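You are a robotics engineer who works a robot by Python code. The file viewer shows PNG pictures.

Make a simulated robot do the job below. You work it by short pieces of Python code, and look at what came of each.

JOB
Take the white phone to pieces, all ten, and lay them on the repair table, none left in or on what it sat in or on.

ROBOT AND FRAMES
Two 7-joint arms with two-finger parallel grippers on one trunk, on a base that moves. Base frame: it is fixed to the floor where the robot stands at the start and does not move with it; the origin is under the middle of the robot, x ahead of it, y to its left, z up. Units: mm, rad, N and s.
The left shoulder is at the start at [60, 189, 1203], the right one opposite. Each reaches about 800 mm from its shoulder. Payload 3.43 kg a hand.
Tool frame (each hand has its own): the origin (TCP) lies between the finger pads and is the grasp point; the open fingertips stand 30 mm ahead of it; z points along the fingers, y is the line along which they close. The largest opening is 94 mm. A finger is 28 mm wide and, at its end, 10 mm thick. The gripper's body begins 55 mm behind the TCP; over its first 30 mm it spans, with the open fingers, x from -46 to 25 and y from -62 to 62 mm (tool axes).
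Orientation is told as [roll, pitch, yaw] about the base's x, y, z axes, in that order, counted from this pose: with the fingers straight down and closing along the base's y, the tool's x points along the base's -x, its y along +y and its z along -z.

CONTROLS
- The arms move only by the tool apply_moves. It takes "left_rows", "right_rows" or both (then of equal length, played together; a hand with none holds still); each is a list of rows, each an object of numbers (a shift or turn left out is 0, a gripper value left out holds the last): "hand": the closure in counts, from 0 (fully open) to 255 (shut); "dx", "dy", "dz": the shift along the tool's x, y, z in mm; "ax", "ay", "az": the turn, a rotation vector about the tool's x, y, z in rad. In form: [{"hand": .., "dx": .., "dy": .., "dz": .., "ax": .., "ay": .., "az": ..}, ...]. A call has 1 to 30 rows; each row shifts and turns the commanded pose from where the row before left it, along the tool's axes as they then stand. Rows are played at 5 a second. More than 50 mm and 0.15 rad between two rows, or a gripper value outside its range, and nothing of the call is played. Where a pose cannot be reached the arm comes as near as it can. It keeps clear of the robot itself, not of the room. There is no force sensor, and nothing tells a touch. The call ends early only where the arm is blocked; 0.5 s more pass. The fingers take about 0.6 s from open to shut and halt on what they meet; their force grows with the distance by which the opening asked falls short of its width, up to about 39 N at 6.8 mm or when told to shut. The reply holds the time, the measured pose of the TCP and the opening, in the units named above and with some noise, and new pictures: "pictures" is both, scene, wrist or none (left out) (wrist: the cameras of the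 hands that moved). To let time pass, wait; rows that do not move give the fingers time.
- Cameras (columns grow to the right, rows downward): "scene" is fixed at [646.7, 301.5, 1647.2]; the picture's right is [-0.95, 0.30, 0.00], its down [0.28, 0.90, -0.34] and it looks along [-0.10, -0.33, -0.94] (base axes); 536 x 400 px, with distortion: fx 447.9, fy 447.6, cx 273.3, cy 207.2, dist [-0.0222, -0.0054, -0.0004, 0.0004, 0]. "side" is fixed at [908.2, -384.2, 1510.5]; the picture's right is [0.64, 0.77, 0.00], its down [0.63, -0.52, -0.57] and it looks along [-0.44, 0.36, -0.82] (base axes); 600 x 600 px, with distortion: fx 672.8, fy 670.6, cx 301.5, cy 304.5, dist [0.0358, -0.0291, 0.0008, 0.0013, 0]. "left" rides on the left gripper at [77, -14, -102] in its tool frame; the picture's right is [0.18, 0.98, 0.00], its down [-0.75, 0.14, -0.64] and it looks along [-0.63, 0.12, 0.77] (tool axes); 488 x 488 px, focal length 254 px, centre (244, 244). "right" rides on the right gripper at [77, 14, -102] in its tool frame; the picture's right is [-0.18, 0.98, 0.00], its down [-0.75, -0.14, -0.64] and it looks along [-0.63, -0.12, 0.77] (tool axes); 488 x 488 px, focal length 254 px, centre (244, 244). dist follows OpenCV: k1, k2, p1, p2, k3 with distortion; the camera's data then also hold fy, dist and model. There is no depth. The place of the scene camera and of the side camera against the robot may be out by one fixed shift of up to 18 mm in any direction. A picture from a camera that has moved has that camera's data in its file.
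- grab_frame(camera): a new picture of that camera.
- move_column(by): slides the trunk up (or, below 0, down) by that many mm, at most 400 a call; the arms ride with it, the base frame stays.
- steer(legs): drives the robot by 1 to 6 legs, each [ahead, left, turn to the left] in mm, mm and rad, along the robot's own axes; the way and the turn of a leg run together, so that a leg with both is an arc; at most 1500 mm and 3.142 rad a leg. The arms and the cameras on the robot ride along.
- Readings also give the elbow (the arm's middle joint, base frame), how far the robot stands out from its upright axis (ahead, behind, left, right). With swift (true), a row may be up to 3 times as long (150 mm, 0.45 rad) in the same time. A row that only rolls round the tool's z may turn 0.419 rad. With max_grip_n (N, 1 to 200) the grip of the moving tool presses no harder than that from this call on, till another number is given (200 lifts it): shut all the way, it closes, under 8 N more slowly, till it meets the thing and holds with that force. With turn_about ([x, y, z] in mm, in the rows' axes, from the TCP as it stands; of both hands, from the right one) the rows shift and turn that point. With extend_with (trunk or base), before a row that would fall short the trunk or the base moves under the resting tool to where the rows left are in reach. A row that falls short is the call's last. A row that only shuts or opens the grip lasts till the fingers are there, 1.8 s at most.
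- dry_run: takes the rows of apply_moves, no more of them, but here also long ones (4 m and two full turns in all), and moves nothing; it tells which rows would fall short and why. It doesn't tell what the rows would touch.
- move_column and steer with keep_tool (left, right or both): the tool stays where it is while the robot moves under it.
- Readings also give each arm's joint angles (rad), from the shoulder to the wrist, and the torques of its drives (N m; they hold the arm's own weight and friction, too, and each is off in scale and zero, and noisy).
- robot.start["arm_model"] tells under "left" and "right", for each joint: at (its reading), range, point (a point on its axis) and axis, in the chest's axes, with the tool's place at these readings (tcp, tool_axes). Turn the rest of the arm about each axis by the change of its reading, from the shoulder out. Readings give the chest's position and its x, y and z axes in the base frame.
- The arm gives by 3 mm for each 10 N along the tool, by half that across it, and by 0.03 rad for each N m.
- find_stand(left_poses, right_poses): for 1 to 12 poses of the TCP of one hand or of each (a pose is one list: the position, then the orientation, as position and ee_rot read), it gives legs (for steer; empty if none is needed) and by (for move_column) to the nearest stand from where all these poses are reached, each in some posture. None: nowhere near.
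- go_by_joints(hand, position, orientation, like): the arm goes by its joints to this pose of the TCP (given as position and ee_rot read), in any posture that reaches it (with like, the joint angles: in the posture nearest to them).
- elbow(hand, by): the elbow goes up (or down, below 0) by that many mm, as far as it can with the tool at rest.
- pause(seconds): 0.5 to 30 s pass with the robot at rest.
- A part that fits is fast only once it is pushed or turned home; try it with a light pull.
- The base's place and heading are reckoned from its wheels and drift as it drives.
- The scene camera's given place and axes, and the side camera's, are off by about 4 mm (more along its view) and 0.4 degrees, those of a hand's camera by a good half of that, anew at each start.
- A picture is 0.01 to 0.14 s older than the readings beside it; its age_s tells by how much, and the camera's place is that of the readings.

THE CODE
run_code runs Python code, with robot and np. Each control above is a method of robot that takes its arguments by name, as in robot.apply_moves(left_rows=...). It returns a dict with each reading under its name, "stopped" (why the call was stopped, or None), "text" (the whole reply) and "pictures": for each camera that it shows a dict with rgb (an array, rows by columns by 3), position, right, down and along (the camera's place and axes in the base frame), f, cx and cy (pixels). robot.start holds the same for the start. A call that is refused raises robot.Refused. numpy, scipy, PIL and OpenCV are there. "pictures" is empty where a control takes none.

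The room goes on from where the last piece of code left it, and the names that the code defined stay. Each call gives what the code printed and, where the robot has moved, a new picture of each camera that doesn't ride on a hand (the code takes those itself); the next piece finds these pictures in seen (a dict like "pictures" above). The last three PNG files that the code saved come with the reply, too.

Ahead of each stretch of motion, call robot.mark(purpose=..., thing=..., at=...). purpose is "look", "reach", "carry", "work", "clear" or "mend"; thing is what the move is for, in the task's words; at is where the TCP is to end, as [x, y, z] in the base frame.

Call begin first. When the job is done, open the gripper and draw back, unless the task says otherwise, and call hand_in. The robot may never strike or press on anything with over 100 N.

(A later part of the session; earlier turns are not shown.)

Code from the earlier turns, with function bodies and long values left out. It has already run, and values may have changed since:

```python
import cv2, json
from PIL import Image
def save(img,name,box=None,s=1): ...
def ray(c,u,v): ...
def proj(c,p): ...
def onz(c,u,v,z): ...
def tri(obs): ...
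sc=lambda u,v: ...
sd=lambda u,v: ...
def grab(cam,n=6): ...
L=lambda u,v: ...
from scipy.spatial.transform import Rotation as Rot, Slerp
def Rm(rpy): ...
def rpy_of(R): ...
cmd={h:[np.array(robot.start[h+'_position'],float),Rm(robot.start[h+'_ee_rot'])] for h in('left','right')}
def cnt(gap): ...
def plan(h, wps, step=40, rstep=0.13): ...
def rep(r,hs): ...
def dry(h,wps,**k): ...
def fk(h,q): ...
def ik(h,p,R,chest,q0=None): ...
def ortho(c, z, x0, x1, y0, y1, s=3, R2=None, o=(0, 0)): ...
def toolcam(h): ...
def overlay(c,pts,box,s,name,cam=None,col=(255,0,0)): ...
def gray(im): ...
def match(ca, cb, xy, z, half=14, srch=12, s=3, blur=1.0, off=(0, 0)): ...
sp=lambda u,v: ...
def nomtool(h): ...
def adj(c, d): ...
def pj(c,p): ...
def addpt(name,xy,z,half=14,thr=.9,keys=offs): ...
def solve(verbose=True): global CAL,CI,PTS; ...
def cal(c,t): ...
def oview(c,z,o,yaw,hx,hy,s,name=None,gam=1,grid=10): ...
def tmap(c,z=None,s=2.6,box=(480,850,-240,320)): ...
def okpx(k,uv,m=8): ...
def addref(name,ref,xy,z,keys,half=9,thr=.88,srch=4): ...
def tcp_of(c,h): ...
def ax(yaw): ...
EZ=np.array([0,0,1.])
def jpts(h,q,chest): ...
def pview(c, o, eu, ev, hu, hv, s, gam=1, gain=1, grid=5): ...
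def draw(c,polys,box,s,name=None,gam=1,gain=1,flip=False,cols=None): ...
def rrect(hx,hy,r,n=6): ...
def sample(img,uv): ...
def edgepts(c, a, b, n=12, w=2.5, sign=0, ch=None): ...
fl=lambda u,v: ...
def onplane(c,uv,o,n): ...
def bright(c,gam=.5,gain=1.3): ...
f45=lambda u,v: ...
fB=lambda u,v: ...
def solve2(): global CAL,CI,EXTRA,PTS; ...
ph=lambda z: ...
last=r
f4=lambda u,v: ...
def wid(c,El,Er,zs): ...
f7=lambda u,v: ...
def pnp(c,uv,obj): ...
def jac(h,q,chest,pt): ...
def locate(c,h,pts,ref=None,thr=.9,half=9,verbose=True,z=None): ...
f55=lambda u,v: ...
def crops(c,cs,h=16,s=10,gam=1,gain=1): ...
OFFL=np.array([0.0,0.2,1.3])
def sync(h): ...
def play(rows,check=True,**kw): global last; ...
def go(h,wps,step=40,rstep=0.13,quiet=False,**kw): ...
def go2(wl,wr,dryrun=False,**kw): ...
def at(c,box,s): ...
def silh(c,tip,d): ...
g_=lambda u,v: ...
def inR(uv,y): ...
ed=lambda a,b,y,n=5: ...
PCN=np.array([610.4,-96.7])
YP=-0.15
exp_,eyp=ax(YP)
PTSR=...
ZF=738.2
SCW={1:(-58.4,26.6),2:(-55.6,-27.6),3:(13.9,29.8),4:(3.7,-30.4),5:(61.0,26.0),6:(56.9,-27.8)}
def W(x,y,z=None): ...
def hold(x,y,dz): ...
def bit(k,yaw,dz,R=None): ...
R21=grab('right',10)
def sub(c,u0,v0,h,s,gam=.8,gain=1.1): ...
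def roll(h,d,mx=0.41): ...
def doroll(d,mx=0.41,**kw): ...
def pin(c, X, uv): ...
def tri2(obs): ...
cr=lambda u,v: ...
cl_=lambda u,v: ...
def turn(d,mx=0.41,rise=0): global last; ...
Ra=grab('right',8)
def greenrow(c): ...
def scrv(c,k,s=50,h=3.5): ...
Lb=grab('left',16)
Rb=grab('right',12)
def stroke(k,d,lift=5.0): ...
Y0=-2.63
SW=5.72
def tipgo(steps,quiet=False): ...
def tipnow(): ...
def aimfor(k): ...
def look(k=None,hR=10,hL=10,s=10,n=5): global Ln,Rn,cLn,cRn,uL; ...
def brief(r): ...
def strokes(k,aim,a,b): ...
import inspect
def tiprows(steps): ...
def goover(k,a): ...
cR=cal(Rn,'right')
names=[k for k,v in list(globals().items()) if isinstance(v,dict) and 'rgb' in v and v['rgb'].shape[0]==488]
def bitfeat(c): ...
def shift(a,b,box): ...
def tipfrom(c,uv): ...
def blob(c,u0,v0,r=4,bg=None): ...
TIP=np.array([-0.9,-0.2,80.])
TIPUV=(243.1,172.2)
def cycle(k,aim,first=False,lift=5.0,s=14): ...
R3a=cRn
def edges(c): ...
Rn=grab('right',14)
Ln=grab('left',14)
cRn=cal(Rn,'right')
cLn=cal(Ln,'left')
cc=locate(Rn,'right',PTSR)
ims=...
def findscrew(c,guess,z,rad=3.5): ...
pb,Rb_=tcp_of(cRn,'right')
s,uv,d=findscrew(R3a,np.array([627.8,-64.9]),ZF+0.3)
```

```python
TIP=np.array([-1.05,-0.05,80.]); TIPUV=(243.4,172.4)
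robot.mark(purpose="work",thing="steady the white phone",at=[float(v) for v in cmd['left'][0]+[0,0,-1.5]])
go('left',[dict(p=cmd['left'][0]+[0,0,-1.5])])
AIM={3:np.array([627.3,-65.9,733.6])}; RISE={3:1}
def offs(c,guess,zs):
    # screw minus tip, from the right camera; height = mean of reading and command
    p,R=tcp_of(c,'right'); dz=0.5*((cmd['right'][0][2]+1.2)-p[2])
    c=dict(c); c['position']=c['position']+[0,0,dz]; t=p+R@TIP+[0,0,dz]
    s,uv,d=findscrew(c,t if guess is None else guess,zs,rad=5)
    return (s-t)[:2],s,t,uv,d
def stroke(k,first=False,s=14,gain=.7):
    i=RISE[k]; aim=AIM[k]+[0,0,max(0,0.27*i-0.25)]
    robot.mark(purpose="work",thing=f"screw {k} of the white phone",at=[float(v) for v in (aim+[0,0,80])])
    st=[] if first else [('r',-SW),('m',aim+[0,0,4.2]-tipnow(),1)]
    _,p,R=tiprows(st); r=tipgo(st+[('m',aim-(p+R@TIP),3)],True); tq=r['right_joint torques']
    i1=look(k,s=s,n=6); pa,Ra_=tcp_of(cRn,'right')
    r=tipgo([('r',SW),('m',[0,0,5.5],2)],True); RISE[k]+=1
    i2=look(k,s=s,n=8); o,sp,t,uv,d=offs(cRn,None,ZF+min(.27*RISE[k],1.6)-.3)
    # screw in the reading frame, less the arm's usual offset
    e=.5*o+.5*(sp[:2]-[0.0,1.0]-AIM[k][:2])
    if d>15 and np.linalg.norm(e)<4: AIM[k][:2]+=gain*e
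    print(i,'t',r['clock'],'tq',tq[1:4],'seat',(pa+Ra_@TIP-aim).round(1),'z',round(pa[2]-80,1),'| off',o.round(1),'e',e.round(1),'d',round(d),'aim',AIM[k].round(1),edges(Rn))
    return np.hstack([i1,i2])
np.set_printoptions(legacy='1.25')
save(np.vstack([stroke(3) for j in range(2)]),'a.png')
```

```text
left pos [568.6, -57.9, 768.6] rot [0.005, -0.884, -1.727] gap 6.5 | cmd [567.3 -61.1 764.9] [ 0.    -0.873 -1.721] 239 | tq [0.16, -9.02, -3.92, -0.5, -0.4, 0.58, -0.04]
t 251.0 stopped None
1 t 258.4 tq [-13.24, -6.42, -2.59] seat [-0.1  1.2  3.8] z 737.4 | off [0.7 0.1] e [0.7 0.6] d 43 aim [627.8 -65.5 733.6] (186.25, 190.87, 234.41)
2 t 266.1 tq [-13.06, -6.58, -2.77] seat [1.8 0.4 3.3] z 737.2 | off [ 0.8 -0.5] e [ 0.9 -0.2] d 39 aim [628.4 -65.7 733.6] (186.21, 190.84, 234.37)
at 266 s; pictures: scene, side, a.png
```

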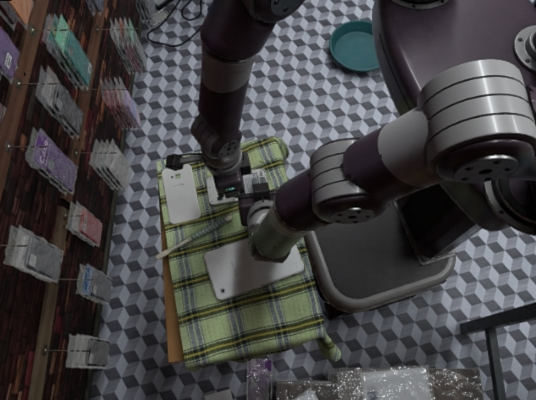

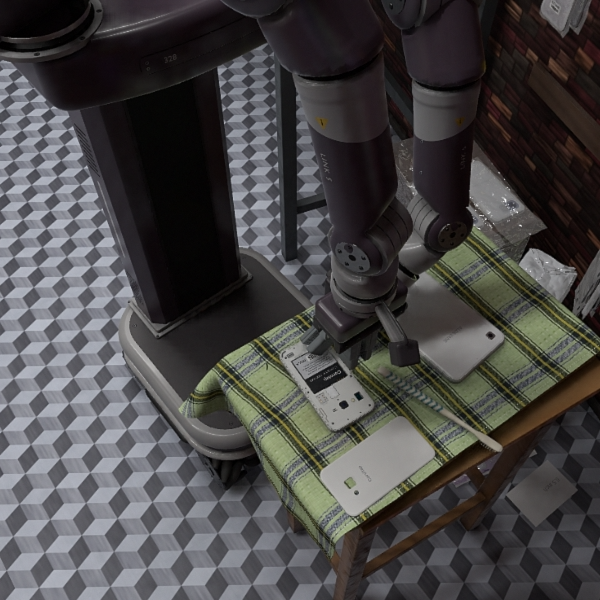

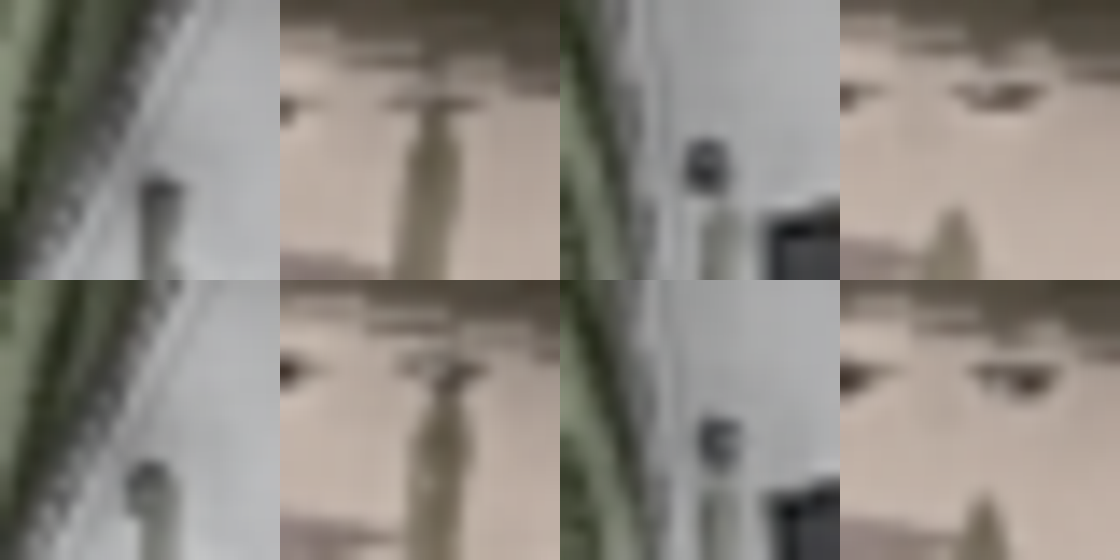

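```python
AIM[3][:2]=[627.6,-65.6]
BIAS=np.array([0.8,0.0])
src=inspect.getsource(stroke).replace("e=.5*o+.5*(sp[:2]-[0.0,1.0]-AIM[k][:2])","e=.5*o+.5*(sp[:2]-[0.0,1.0]-AIM[k][:2])-BIAS")
exec(src)
save(np.vstack([stroke(3) for j in range(4)]),'a.png')
```

```text
3 t 273.4 tq [-12.95, -6.43, -2.69] seat [1.2 1.3 4.3] z 738.5 | off [0.1 0.2] e [-0.7 -0.1] d 46 aim [627.1 -65.7 733.6] (186.19, 190.81, 234.33)
4 t 280.7 tq [-13.19, -5.57, -1.83] seat [ 2.5 -0.1  3.1] z 737.6 | off [0.4 1.8] e [-1.1  1.2] d 40 aim [626.4 -64.8 733.6] (186.23, 190.82, 234.32)
5 t 288.3 tq [-14.54, -7.47, -3.28] seat [1.  0.7 1.4] z 736.1 | off [1.1 2. ] e [0.5 2.5] d 38 aim [626.7 -63.1 733.6] (186.45, 190.93, 234.0)
6 t 296.0 tq [-14.27, -6.61, -2.57] seat [1.7 0.6 1. ] z 735.9 | off [-0.2  1.8] e [-0.4  1.4] d 36 aim [626.4 -62.1 733.6] (186.5, 190.93, 233.82)
at 296 s; pictures: scene, side, a.png
```

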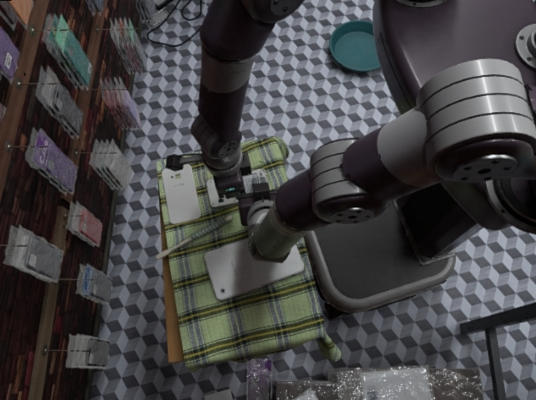

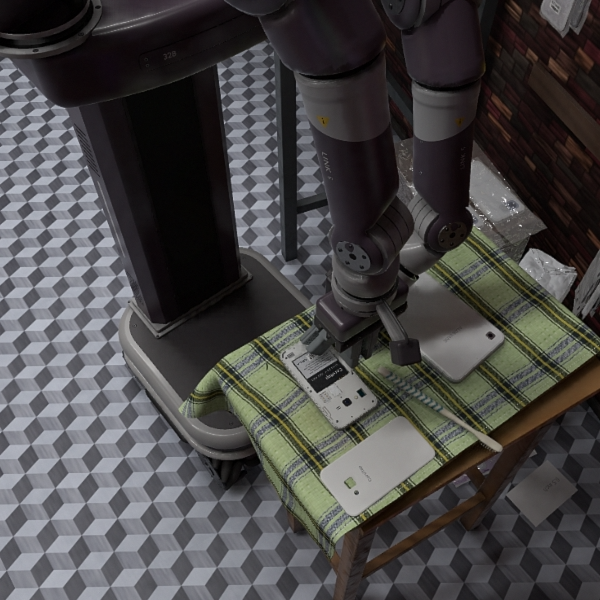

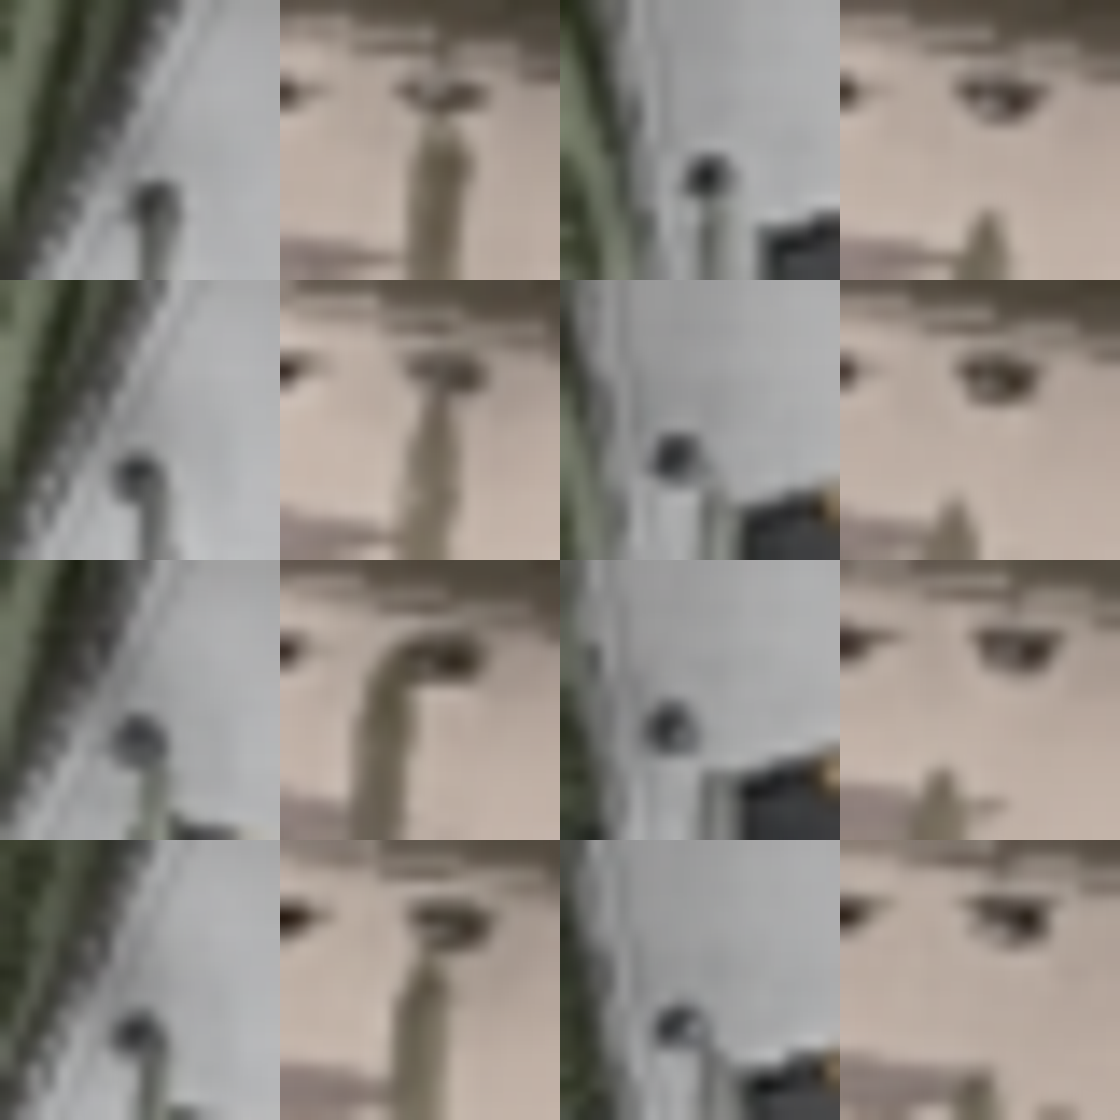

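```python
def hover(k,h=5.0):
    i=RISE[k]; aim=AIM[k]+[0,0,min(max(0,0.27*i-0.25),1.4)]
    robot.mark(purpose="work",thing=f"screw {k} of the white phone",at=[float(v) for v in (aim+[0,0,80])])
    r=tipgo([('r',-SW),('m',aim+[0,0,h]-tipnow(),1)],True)
    im=look(k,s=20,n=10); o,sp,t,uv,d=offs(cRn,None,ZF+min(.27*i,1.6)-.3); print('off',o.round(2),'screw',sp.round(1),'tip',t.round(1),'cmd',tipnow().round(1),uv.round(1),d); save(im,'a.png'); return o
AIM[3][:2]=[627.3,-61.8]
o=hover(3)
```

```text
off [-0.97  0.56] screw [627.1 -61.4 739.5] tip [628.1 -62.  742. ] cmd [627.3 -61.8 740. ] [242.3 171.8] 36.306496
at 299 s; pictures: scene, side, a.png
```

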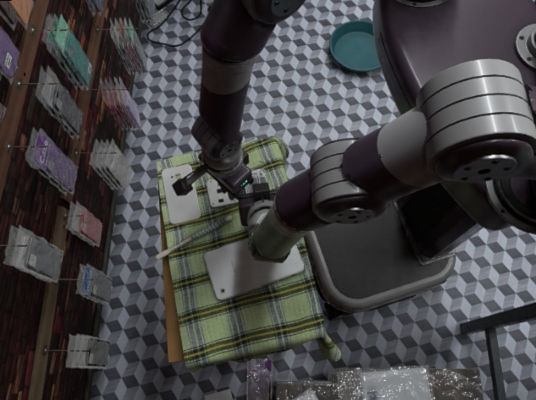

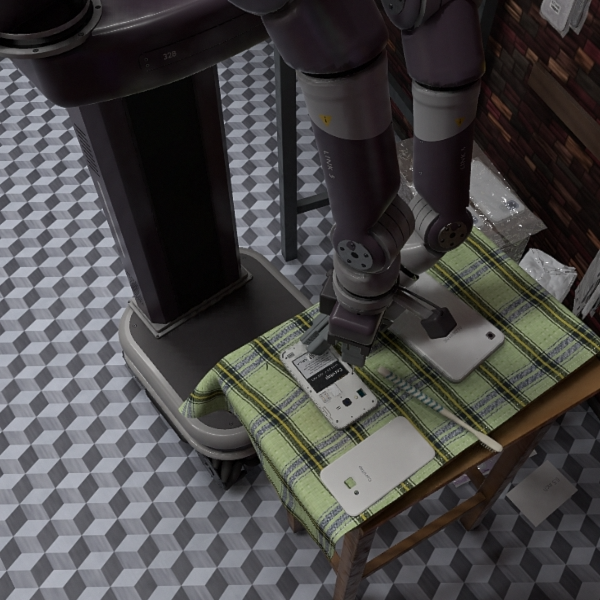

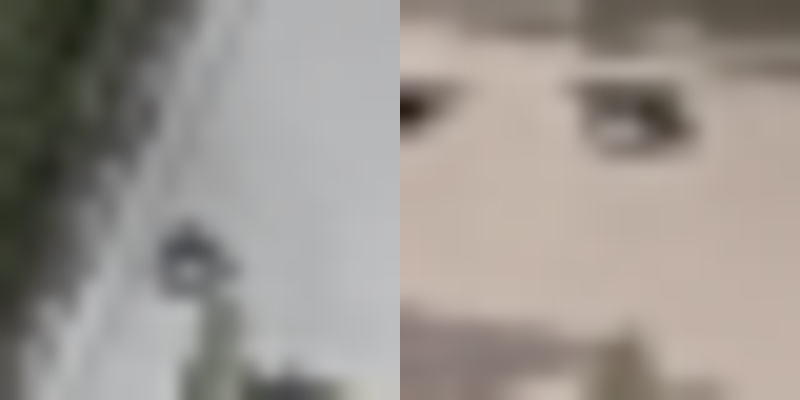

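```python
def inphone(q,m=6):
    d=np.array(q)-PCN; return abs(d@exp_[:2])<68+m and abs(d@eyp[:2])<35+m
P2=[q for q in PTSR if not inphone(q,20) and not (690<q[0]<785 and -198<q[1]<-38)]
print(len(P2))
Rn=grab('right',14); Ln=grab('left',14); cRn=cal(Rn,'right'); cLn=cal(Ln,'left')
cc=locate(Rn,'right',P2); print(cmd['right'][0],edges(Rn))
save(np.hstack([np.array(Image.fromarray(bright(c,.5,1.3)).crop((215,160,270,300)).resize((385,980),Image.BICUBIC)) for c in (Ra,cR,Rn)]),'a.png')
save(bright(Ln,.6,1.2),'b.png',box=(300,170,420,320),s=7)
print(last['text'][:900])
```

```text
476
191 pts rms 0.76 tcp [628.36 -61.32 823.36] [-0.0111  0.0098 -2.6328] given [629.22 -61.46 822.87] tips over table 62.66
[628.24004253 -61.32955336 820.        ] (186.5, 190.86, 233.85)
clock: 299.4
left_position: [568.7, -58.1, 768.4]
left_ee_rot: [0.002, -0.886, -1.725]
left_finger_gap: 6.5
left_joint angles: [-0.269, 1.203, 1.072, 0.621, -1.658, -0.88, 0.314]
left_joint torques: [-0.2, -9.59, -3.23, -0.25, -0.47, 0.8, -0.07]
left_elbow: [496.9, 122.9, 1152.9]
right_position: [628.7, -60.4, 821.9]
right_ee_rot: [0.002, 0.001, -2.631]
right_finger_gap: 11.0
right_joint angles: [-0.332, 0.955, 0.623, 1.307, 0.002, 0.257, 2.964]
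right_joint torques: [0.04, -14.11, -7.24, -2.92, -0.11, -0.02, 0.01]
right_elbow: [532.7, -95.7, 1279.8]
right joints allow a turn about the tool's z of: [0.0, -5.934]
trunk travel left (down, up): [-793.0, 197.0]
robot x, y, heading: [197.6, 1.8, 0.005]
stands out: [531.0, 230.0, 270.0, 272.0]
chest position: [199.8, -0.4, 1223.8]
chest axes: [[1.0, 0.0031, -0.0012], [-0.0031, 1.0, -0.0002], [0.0012, 0.0002, 1.0]]
at 299 s; pictures: a.png, b.png
```

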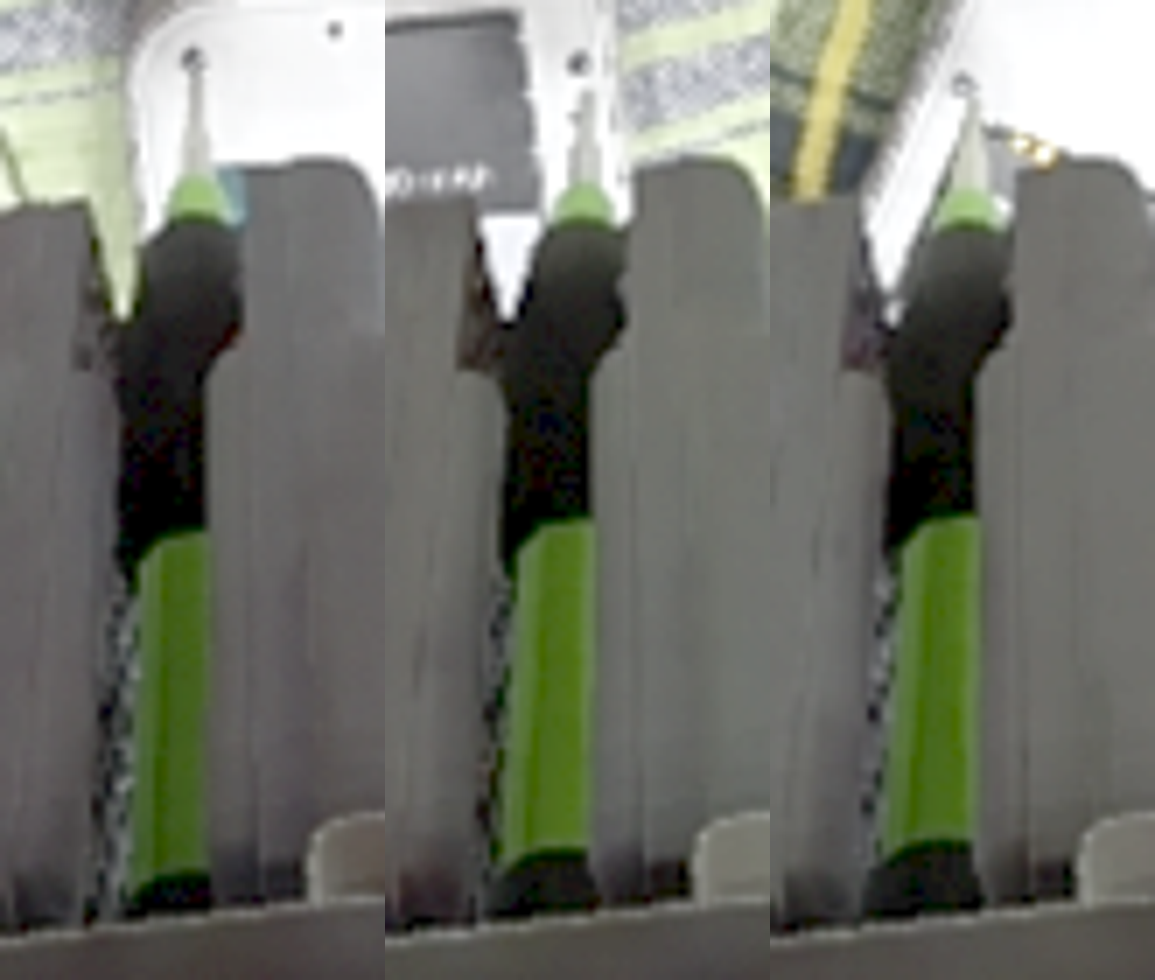

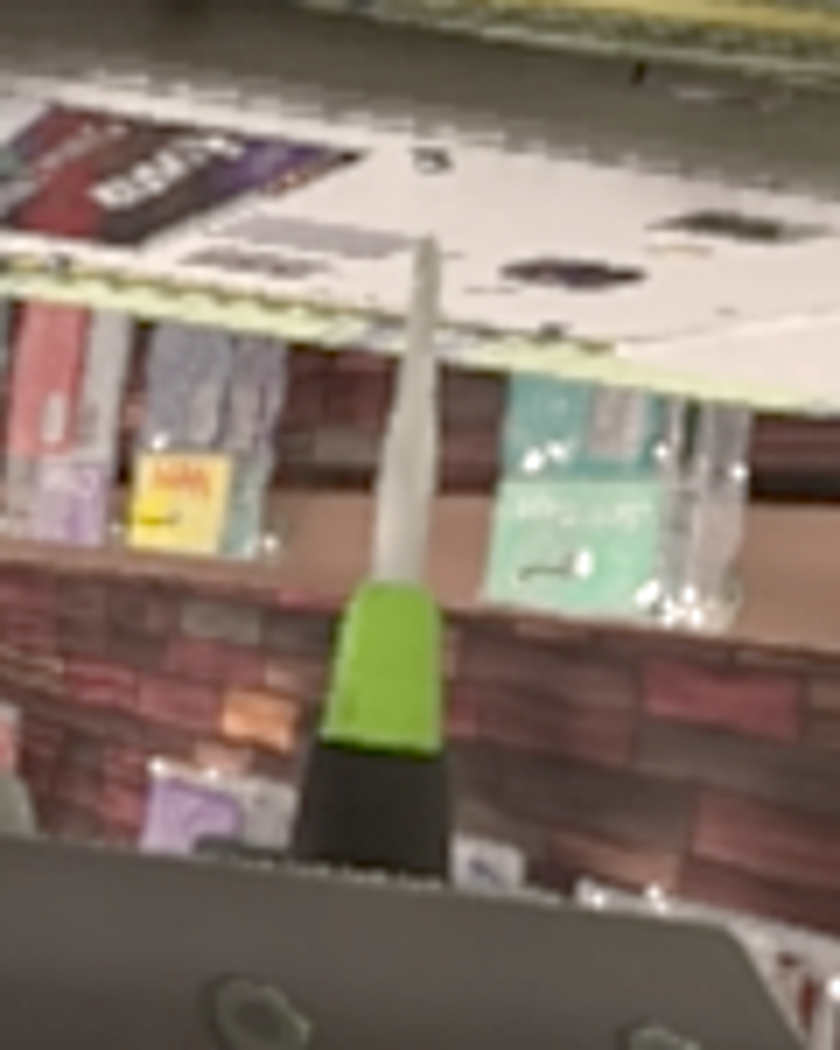

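```python
TIP=np.array([-0.25,0.1,78.]); print(tipnow())
AIM[3]=tipnow()+[-0.2,1.0,0]; AIM[3][2]=734.3; RISE[3]=6
BIAS=np.array([0.5,0.0])
src=src.replace("pa[2]-80","pa[2]-TIP[2]"); exec(src)
save(np.vstack([stroke(3,first=True)]),'a.png')
```

```text
[628.07100771 -61.5391416  742.        ]
6 t 303.9 tq [-12.02, -6.07, -2.66] seat [1.5 0.3 4.3] z 740.0 | off [1.5 2.8] e [2.9 2.8] d 10 aim [627.9 -60.5 734.3] (186.59, 191.15, 233.66)
at 304 s; pictures: scene, side, a.png
```

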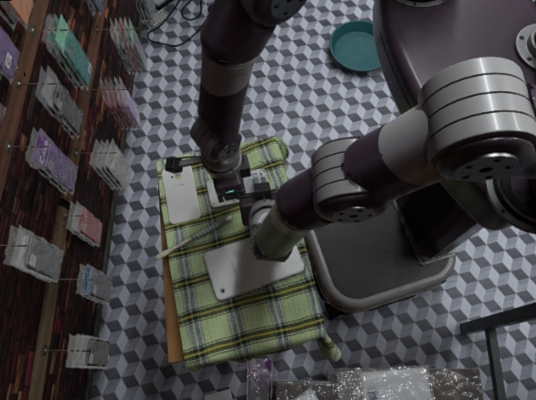

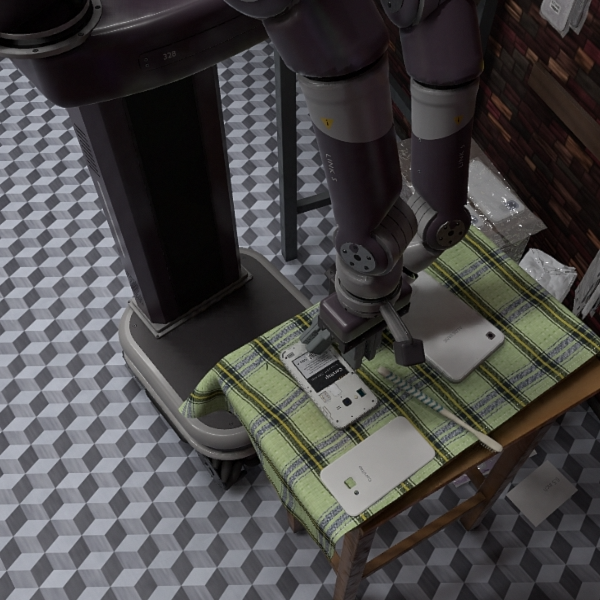

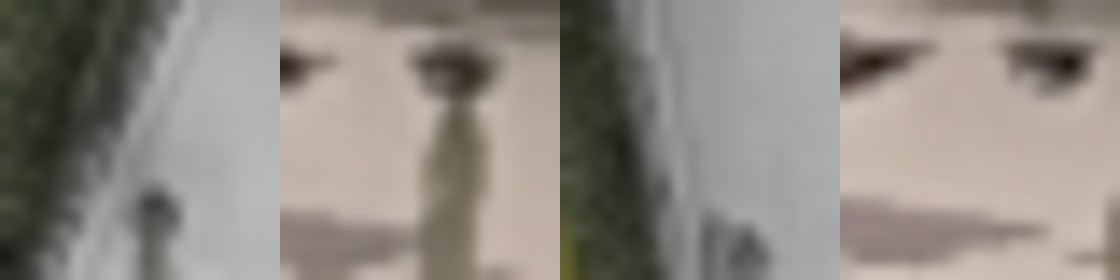

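```python
print(last['text'][:900]); print(cmd['right'][0],tcp_of(cRn,'right')[0],rpy_of(tcp_of(cRn,'right')[1]),tcp_of(cLn,'left')[0])
save(bright(Rn,.6,1.3),'a.png',s=2)
save(bright(Ln,.6,1.2),'b.png',box=(300,170,420,320),s=7)
```

```text
clock: 303.9
left_position: [566.6, -58.2, 767.4]
left_ee_rot: [0.017, -0.882, -1.739]
left_finger_gap: 6.5
left_joint angles: [-0.271, 1.189, 1.091, 0.623, -1.641, -0.873, 0.291]
left_joint torques: [1.14, -10.58, -5.17, -1.75, 0.48, 1.21, 0.24]
left_elbow: [492.5, 121.6, 1153.0]
right_position: [631.2, -59.9, 820.6]
right_ee_rot: [0.0, 0.003, 3.09]
right_finger_gap: 11.0
right_joint angles: [-0.333, 0.963, 0.623, 1.288, -0.003, 0.264, -2.752]
right_joint torques: [-0.73, -14.03, -5.12, -0.39, -0.04, 0.97, -0.16]
right_elbow: [530.0, -94.8, 1280.8]
right joints allow a turn about the tool's z of: [5.76, -0.175]
trunk travel left (down, up): [-793.0, 197.0]
robot x, y, heading: [197.6, 1.7, 0.005]
stands out: [537.0, 230.0, 270.0, 272.0]
chest position: [199.6, -0.6, 1223.8]
chest axes: [[1.0, 0.0031, -0.0011], [-0.0031, 1.0, -0.0001], [0.0011, 0.0001, 1.0]]
[628.12583204 -60.4521671  819.17      ] [631.85462343 -59.27413066 820.61256887] [ 0.00196482 -0.00051774  3.0903794 ] [567.52711385 -58.26208241 767.95846768]
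at 304 s; pictures: a.png, b.png
```

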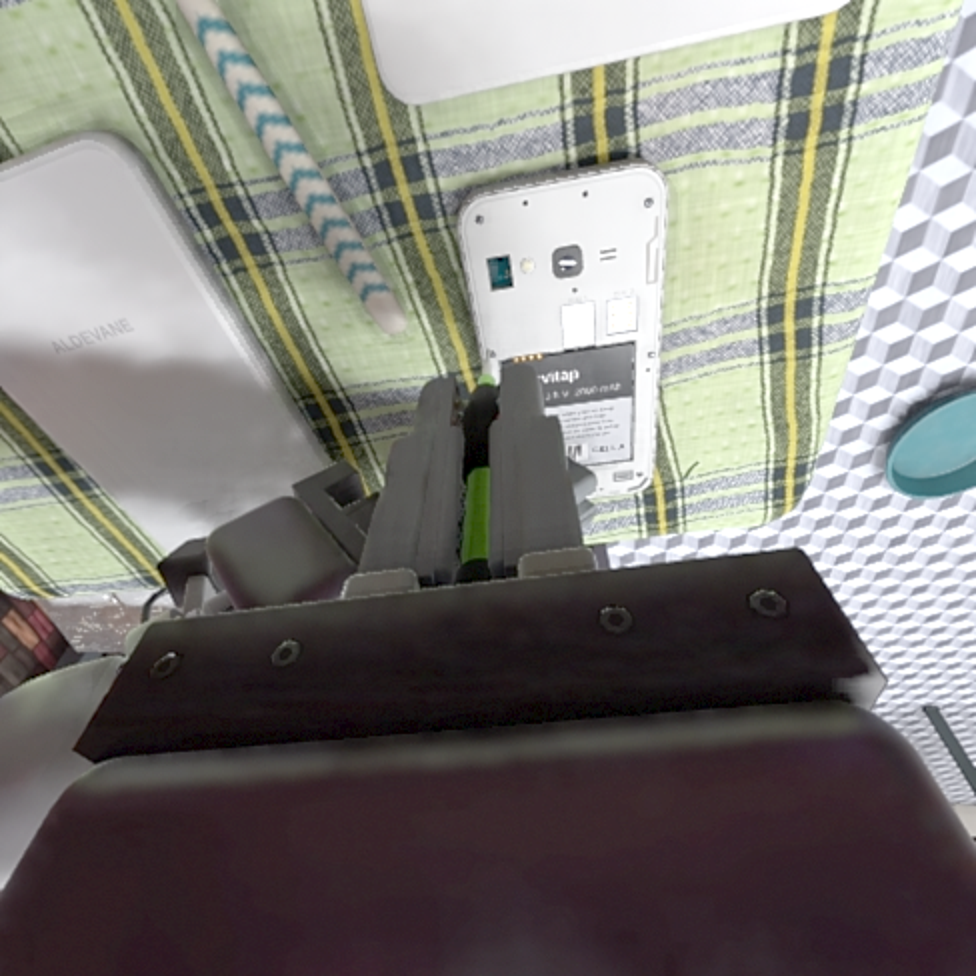

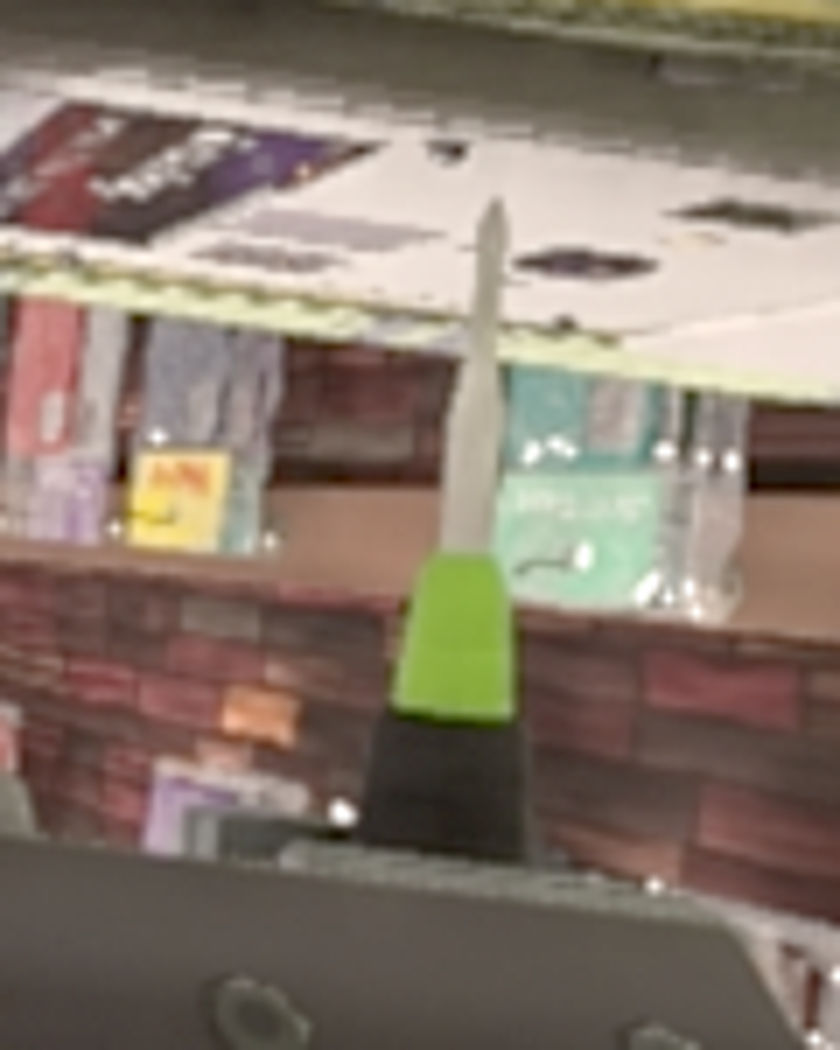

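```python
def fitphone(c,obs):
    # obs: list of (phone xy, height over frame top, uv)
    Q=np.array([onplane(c,[uv],np.array([0,0,ZF+h]),EZ)[0][:2] for _,h,uv in obs]); P_=np.array([o[0] for o in obs],float)
    qm,pm=Q.mean(0),P_.mean(0); A_=(P_-pm);B_=Q-qm
    yaw=np.arctan2((A_[:,0]*B_[:,1]-A_[:,1]*B_[:,0]).sum(),(A_*B_).sum()); R2=np.array([[np.cos(yaw),-np.sin(yaw)],[np.sin(yaw),np.cos(yaw)]])
    o=qm-R2@pm; print('centre',o.round(1),'yaw',round(yaw,3),'res',(Q-(o+P_@R2.T)).round(1).tolist()); return o,yaw
def setphone(o,yaw):
    global PCN,YP,exp_,eyp
    PCN=np.array(o);YP=yaw;exp_=np.array([np.cos(yaw),np.sin(yaw),0]);eyp=np.array([-np.sin(yaw),np.cos(yaw),0])
obs=[(SCW[5],1.2,blob(Rn,479/2,219/2)),(SCW[6],1.2,blob(Rn,648/2,203/2)),(SCW[4],1.2,blob(Rn,650/2,355/2,3)),(SCW[3],1.2,np.array([245.8,177])),(SCW[2],0,blob(Rn,641/2,474/2,3))]
print([o[2].round(1) for o in obs])
o,yaw=fitphone(cRn,obs); setphone(o,yaw)
v=oview(cRn,ZF,PCN,YP,75,45,7,'a.png',gam=.8)
print(W(*SCW[2]),W(*SCW[1]),hold(38,12,-0.5),OFFL)
```

```text
[array([239.1, 109.4]), array([323.8, 100.9]), array([324.7, 177.2]), array([245.8, 177. ]), array([319.4, 236.8])]
centre [610.1 -88.7] yaw -0.068 res [[0.2, 0.3], [0.0, -0.1], [0.1, 0.1], [0.1, -0.2], [-0.4, -0.1]]
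[ 552.7571229  -112.48442805  738.2       ] [553.6338998  -58.21923421 738.2       ] [650.91491141 -65.67854387 766.4035595 ] [0.  0.2 1.3]
at 304 s; pictures: a.png
```

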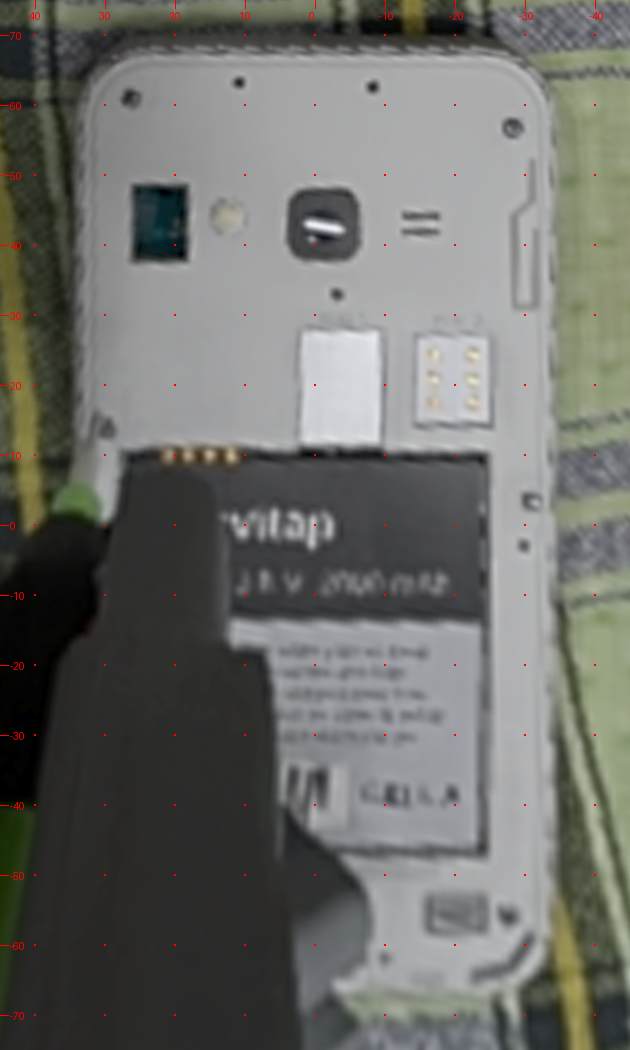

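```python
AIM[2]=np.r_[W(*SCW[2])[:2]-[0.3,1.0]+[-0.3,0],734.3]; RISE[2]=0
robot.mark(purpose="reach",thing="screw 2 of the white phone",at=[float(v) for v in (AIM[2]+[0,0,83])])
p0,R0=cmd['right']; Rend=Rm([0,0,Y0]); pend=AIM[2]+[0,0,5]-Rend@TIP
Rmid=R0@Rot.from_rotvec([0,0,0.42]).as_matrix()
rr,p_,R_,_=plan('right',[dict(p=p0+[9,-3,5]),dict(p=p0+[4,-30,10]),dict(p=pend+[0,0,9],R=Rmid,n=3,rstep=.145)])
rr+=roll('right',-(SW-0.42),0.415)+[dict(dz=4.5)]*2
pl=cmd['left'][0]; ph=hold(38,12,-1.5)
rl=[dict(dx=0.)]*3+plan('left',[dict(p=pl+[0,0,9],n=2),dict(p=ph+[0,0,10],n=5),dict(p=ph+[0,0,4],n=1),dict(p=ph,n=3)])[0]
rl+=[dict(dx=0.)]*(len(rr)-len(rl)); print(len(rr),len(rl))
r=play({'left':rl,'right':rr}); cmd['left'][0]=ph; cmd['right']=[pend,Rend]; rep(r,['left','right'])
def look(k=None,hR=10,hL=10,s=10,n=5):
    global cRn,cLn,Rn,Ln,uL
    Rn=grab('right',n); Ln=grab('left',n); cRn=cal(Rn,'right'); cLn=cal(Ln,'left')
    uL=pj(cLn,W(*SCW[k]))[0].round().astype(int)+[-1,5]
    return np.hstack([sub(Rn,243,171,hR,s),sub(Ln,*uL,hL,s)])
save(look(2,s=20,n=10),'a.png'); o,sp,t,uv,d=offs(cRn,None,ZF-.3); print(o,sp,t,uv,d,edges(Rn))
save(np.hstack([bright(Ln,.8,1.1),bright(Rn,.8,1.1)]),'b.png',s=1.6)
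```

```text
20 20
left pos [653.6, -66.0, 768.0] rot [0.006, -0.883, -1.727] gap 6.5 | cmd [650.9 -65.7 765.4] [0.061 0.871 1.501] 239 | tq [0.01, -11.37, -5.08, -1.05, -0.62, 0.44, 0.0]
right pos [552.8, -114.2, 818.3] rot [-0.006, -0.002, -2.632] gap 11.0 | cmd [ 552.  -113.7  817.3] [ 0.    0.   -2.63] 255 | tq [0.37, -12.4, -5.51, -1.45, -0.08, -0.05, -0.07]
t 308.2 stopped None
[0.52174687 1.07935753] [ 552.52533903 -112.32043084  737.9       ] [ 552.00359217 -113.39978837  740.67470337] [242.28343727 169.76453127] 43.376213 (186.57, 191.04, 233.61)
at 308 s; pictures: scene, side, a.png, b.png
```

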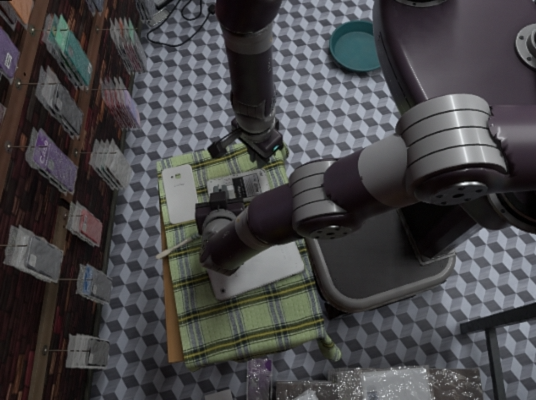

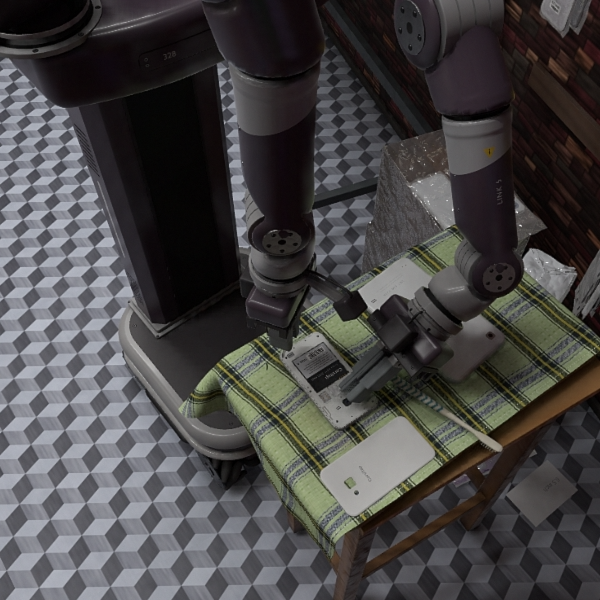

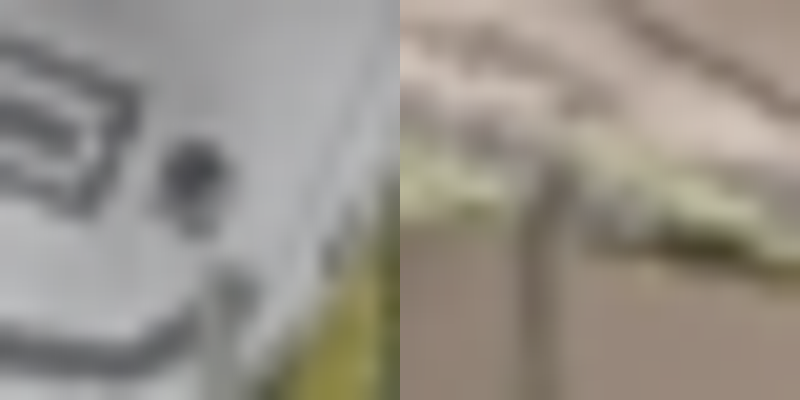

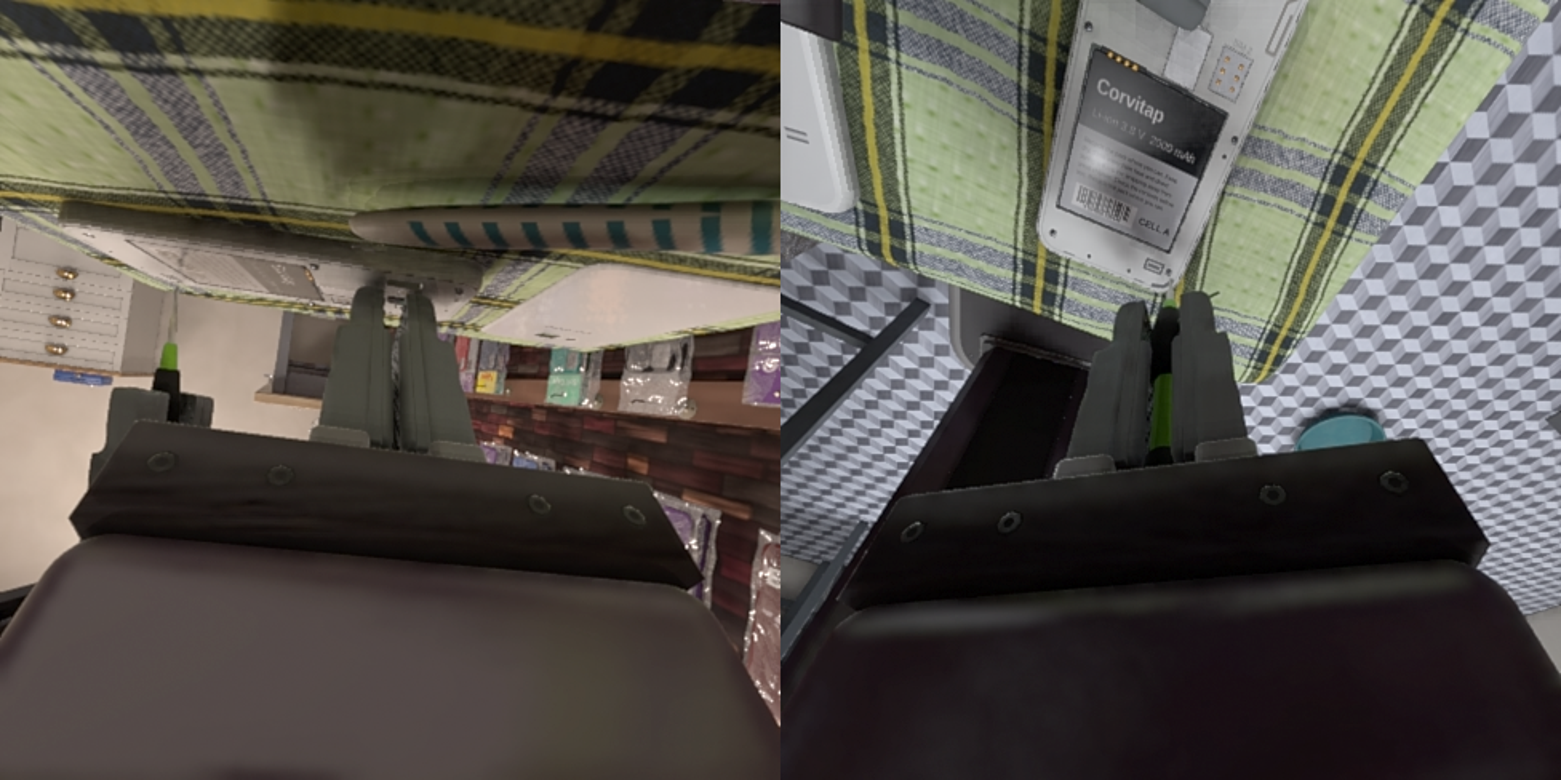

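```python
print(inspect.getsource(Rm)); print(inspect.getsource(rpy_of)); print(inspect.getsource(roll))
R0=np.diag([-1.,1,-1])
cmd['right'][1]=Rm([0,0,Y0]); print(rpy_of(cmd['right'][1]),rpy_of(cmd['left'][1]),tipnow())
import types
gl=set()
for n,f in list(globals().items()):
    if isinstance(f,types.FunctionType) and f.__module__==Rm.__module__:
        import dis
        def names(co):
            s={i.argval for i in dis.get_instructions(co) if i.opname=='LOAD_GLOBAL'}
            for k in co.co_consts:
                if isinstance(k,types.CodeType): s|=names(k)
            return s
        gl|=names(f.__code__)
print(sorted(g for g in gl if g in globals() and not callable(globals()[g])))
o,sp,t,uv,d=offs(cRn,None,ZF-.3); print(o,sp,t,uv,d)
save(bright(Ln,.8,1.1),'b.png',box=(30,120,230,270),s=6)
```

```text
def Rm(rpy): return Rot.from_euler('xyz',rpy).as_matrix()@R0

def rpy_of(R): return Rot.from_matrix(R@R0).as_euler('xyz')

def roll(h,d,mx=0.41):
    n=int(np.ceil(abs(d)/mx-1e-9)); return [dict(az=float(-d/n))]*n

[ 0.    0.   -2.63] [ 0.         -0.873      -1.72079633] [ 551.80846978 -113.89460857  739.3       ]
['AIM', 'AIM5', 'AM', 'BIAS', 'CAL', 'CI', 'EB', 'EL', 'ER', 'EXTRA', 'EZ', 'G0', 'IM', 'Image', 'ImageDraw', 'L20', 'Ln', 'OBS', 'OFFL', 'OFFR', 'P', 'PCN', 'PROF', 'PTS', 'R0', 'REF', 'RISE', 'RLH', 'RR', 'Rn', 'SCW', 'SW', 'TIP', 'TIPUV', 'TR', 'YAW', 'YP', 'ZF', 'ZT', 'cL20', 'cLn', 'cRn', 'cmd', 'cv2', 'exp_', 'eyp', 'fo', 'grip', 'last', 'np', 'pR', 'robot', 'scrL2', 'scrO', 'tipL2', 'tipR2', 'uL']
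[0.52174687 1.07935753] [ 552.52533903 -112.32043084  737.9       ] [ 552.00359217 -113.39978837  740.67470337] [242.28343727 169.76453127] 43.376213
at 308 s; pictures: b.png
```

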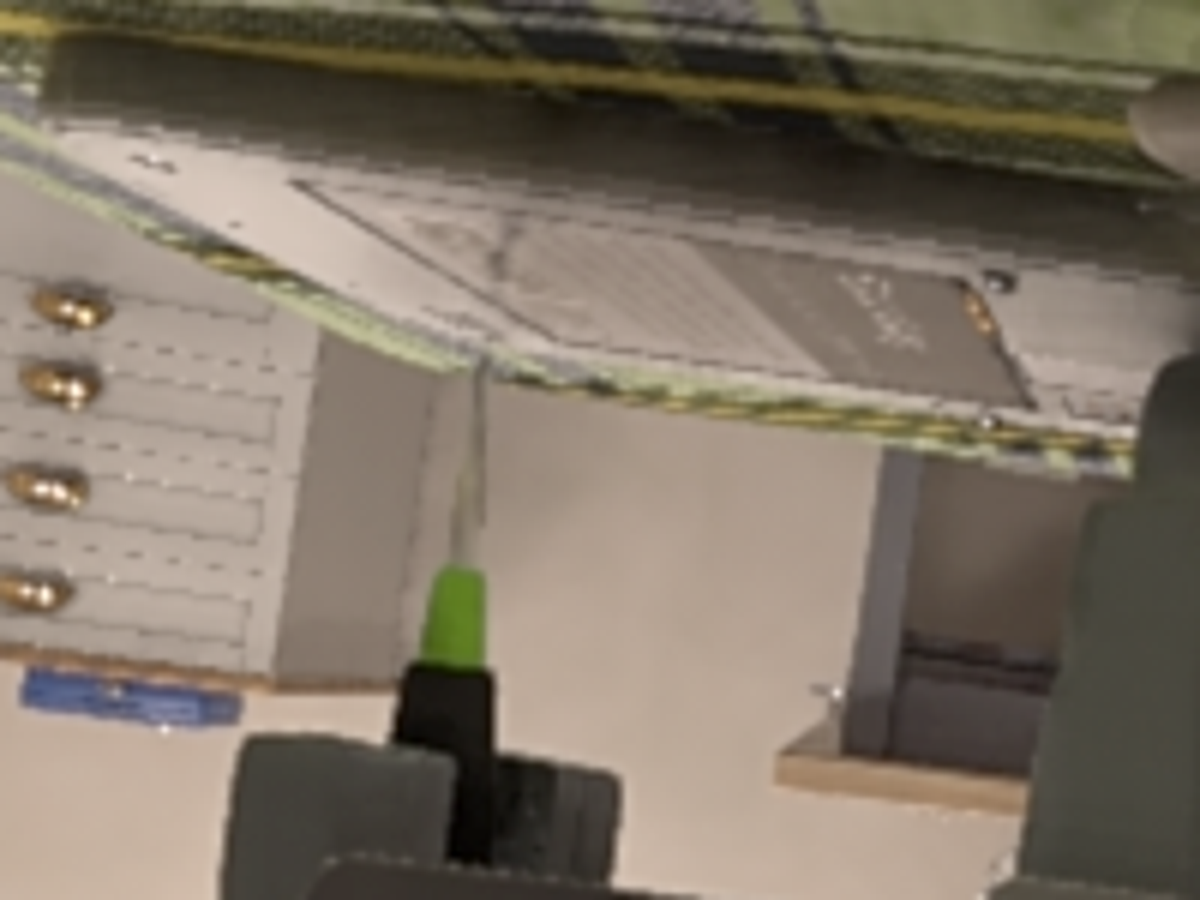

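```python
AIM[2]=tipnow()+[0.7,1.2,0]; AIM[2][2]=734.3; RISE[2]=0
save(np.vstack([stroke(2,first=(j==0)) for j in range(2)]),'a.png')
```

```text
0 t 312.7 tq [-10.5, -4.75, -1.4] seat [1.3 0.1 4. ] z 738.3 | off [-0.1 -1.1] e [-0.4 -0.3] d 43 aim [ 552.2 -112.9  734.3] (186.53, 191.14, 233.6)
1 t 320.1 tq [-10.31, -4.65, -1.35] seat [-0.3 -0.   3.5] z 737.8 | off [1.3 1.6] e [0.7 1.1] d 40 aim [ 552.7 -112.1  734.3] (186.03, 190.79, 234.62)
at 320 s; pictures: scene, side, a.png
```

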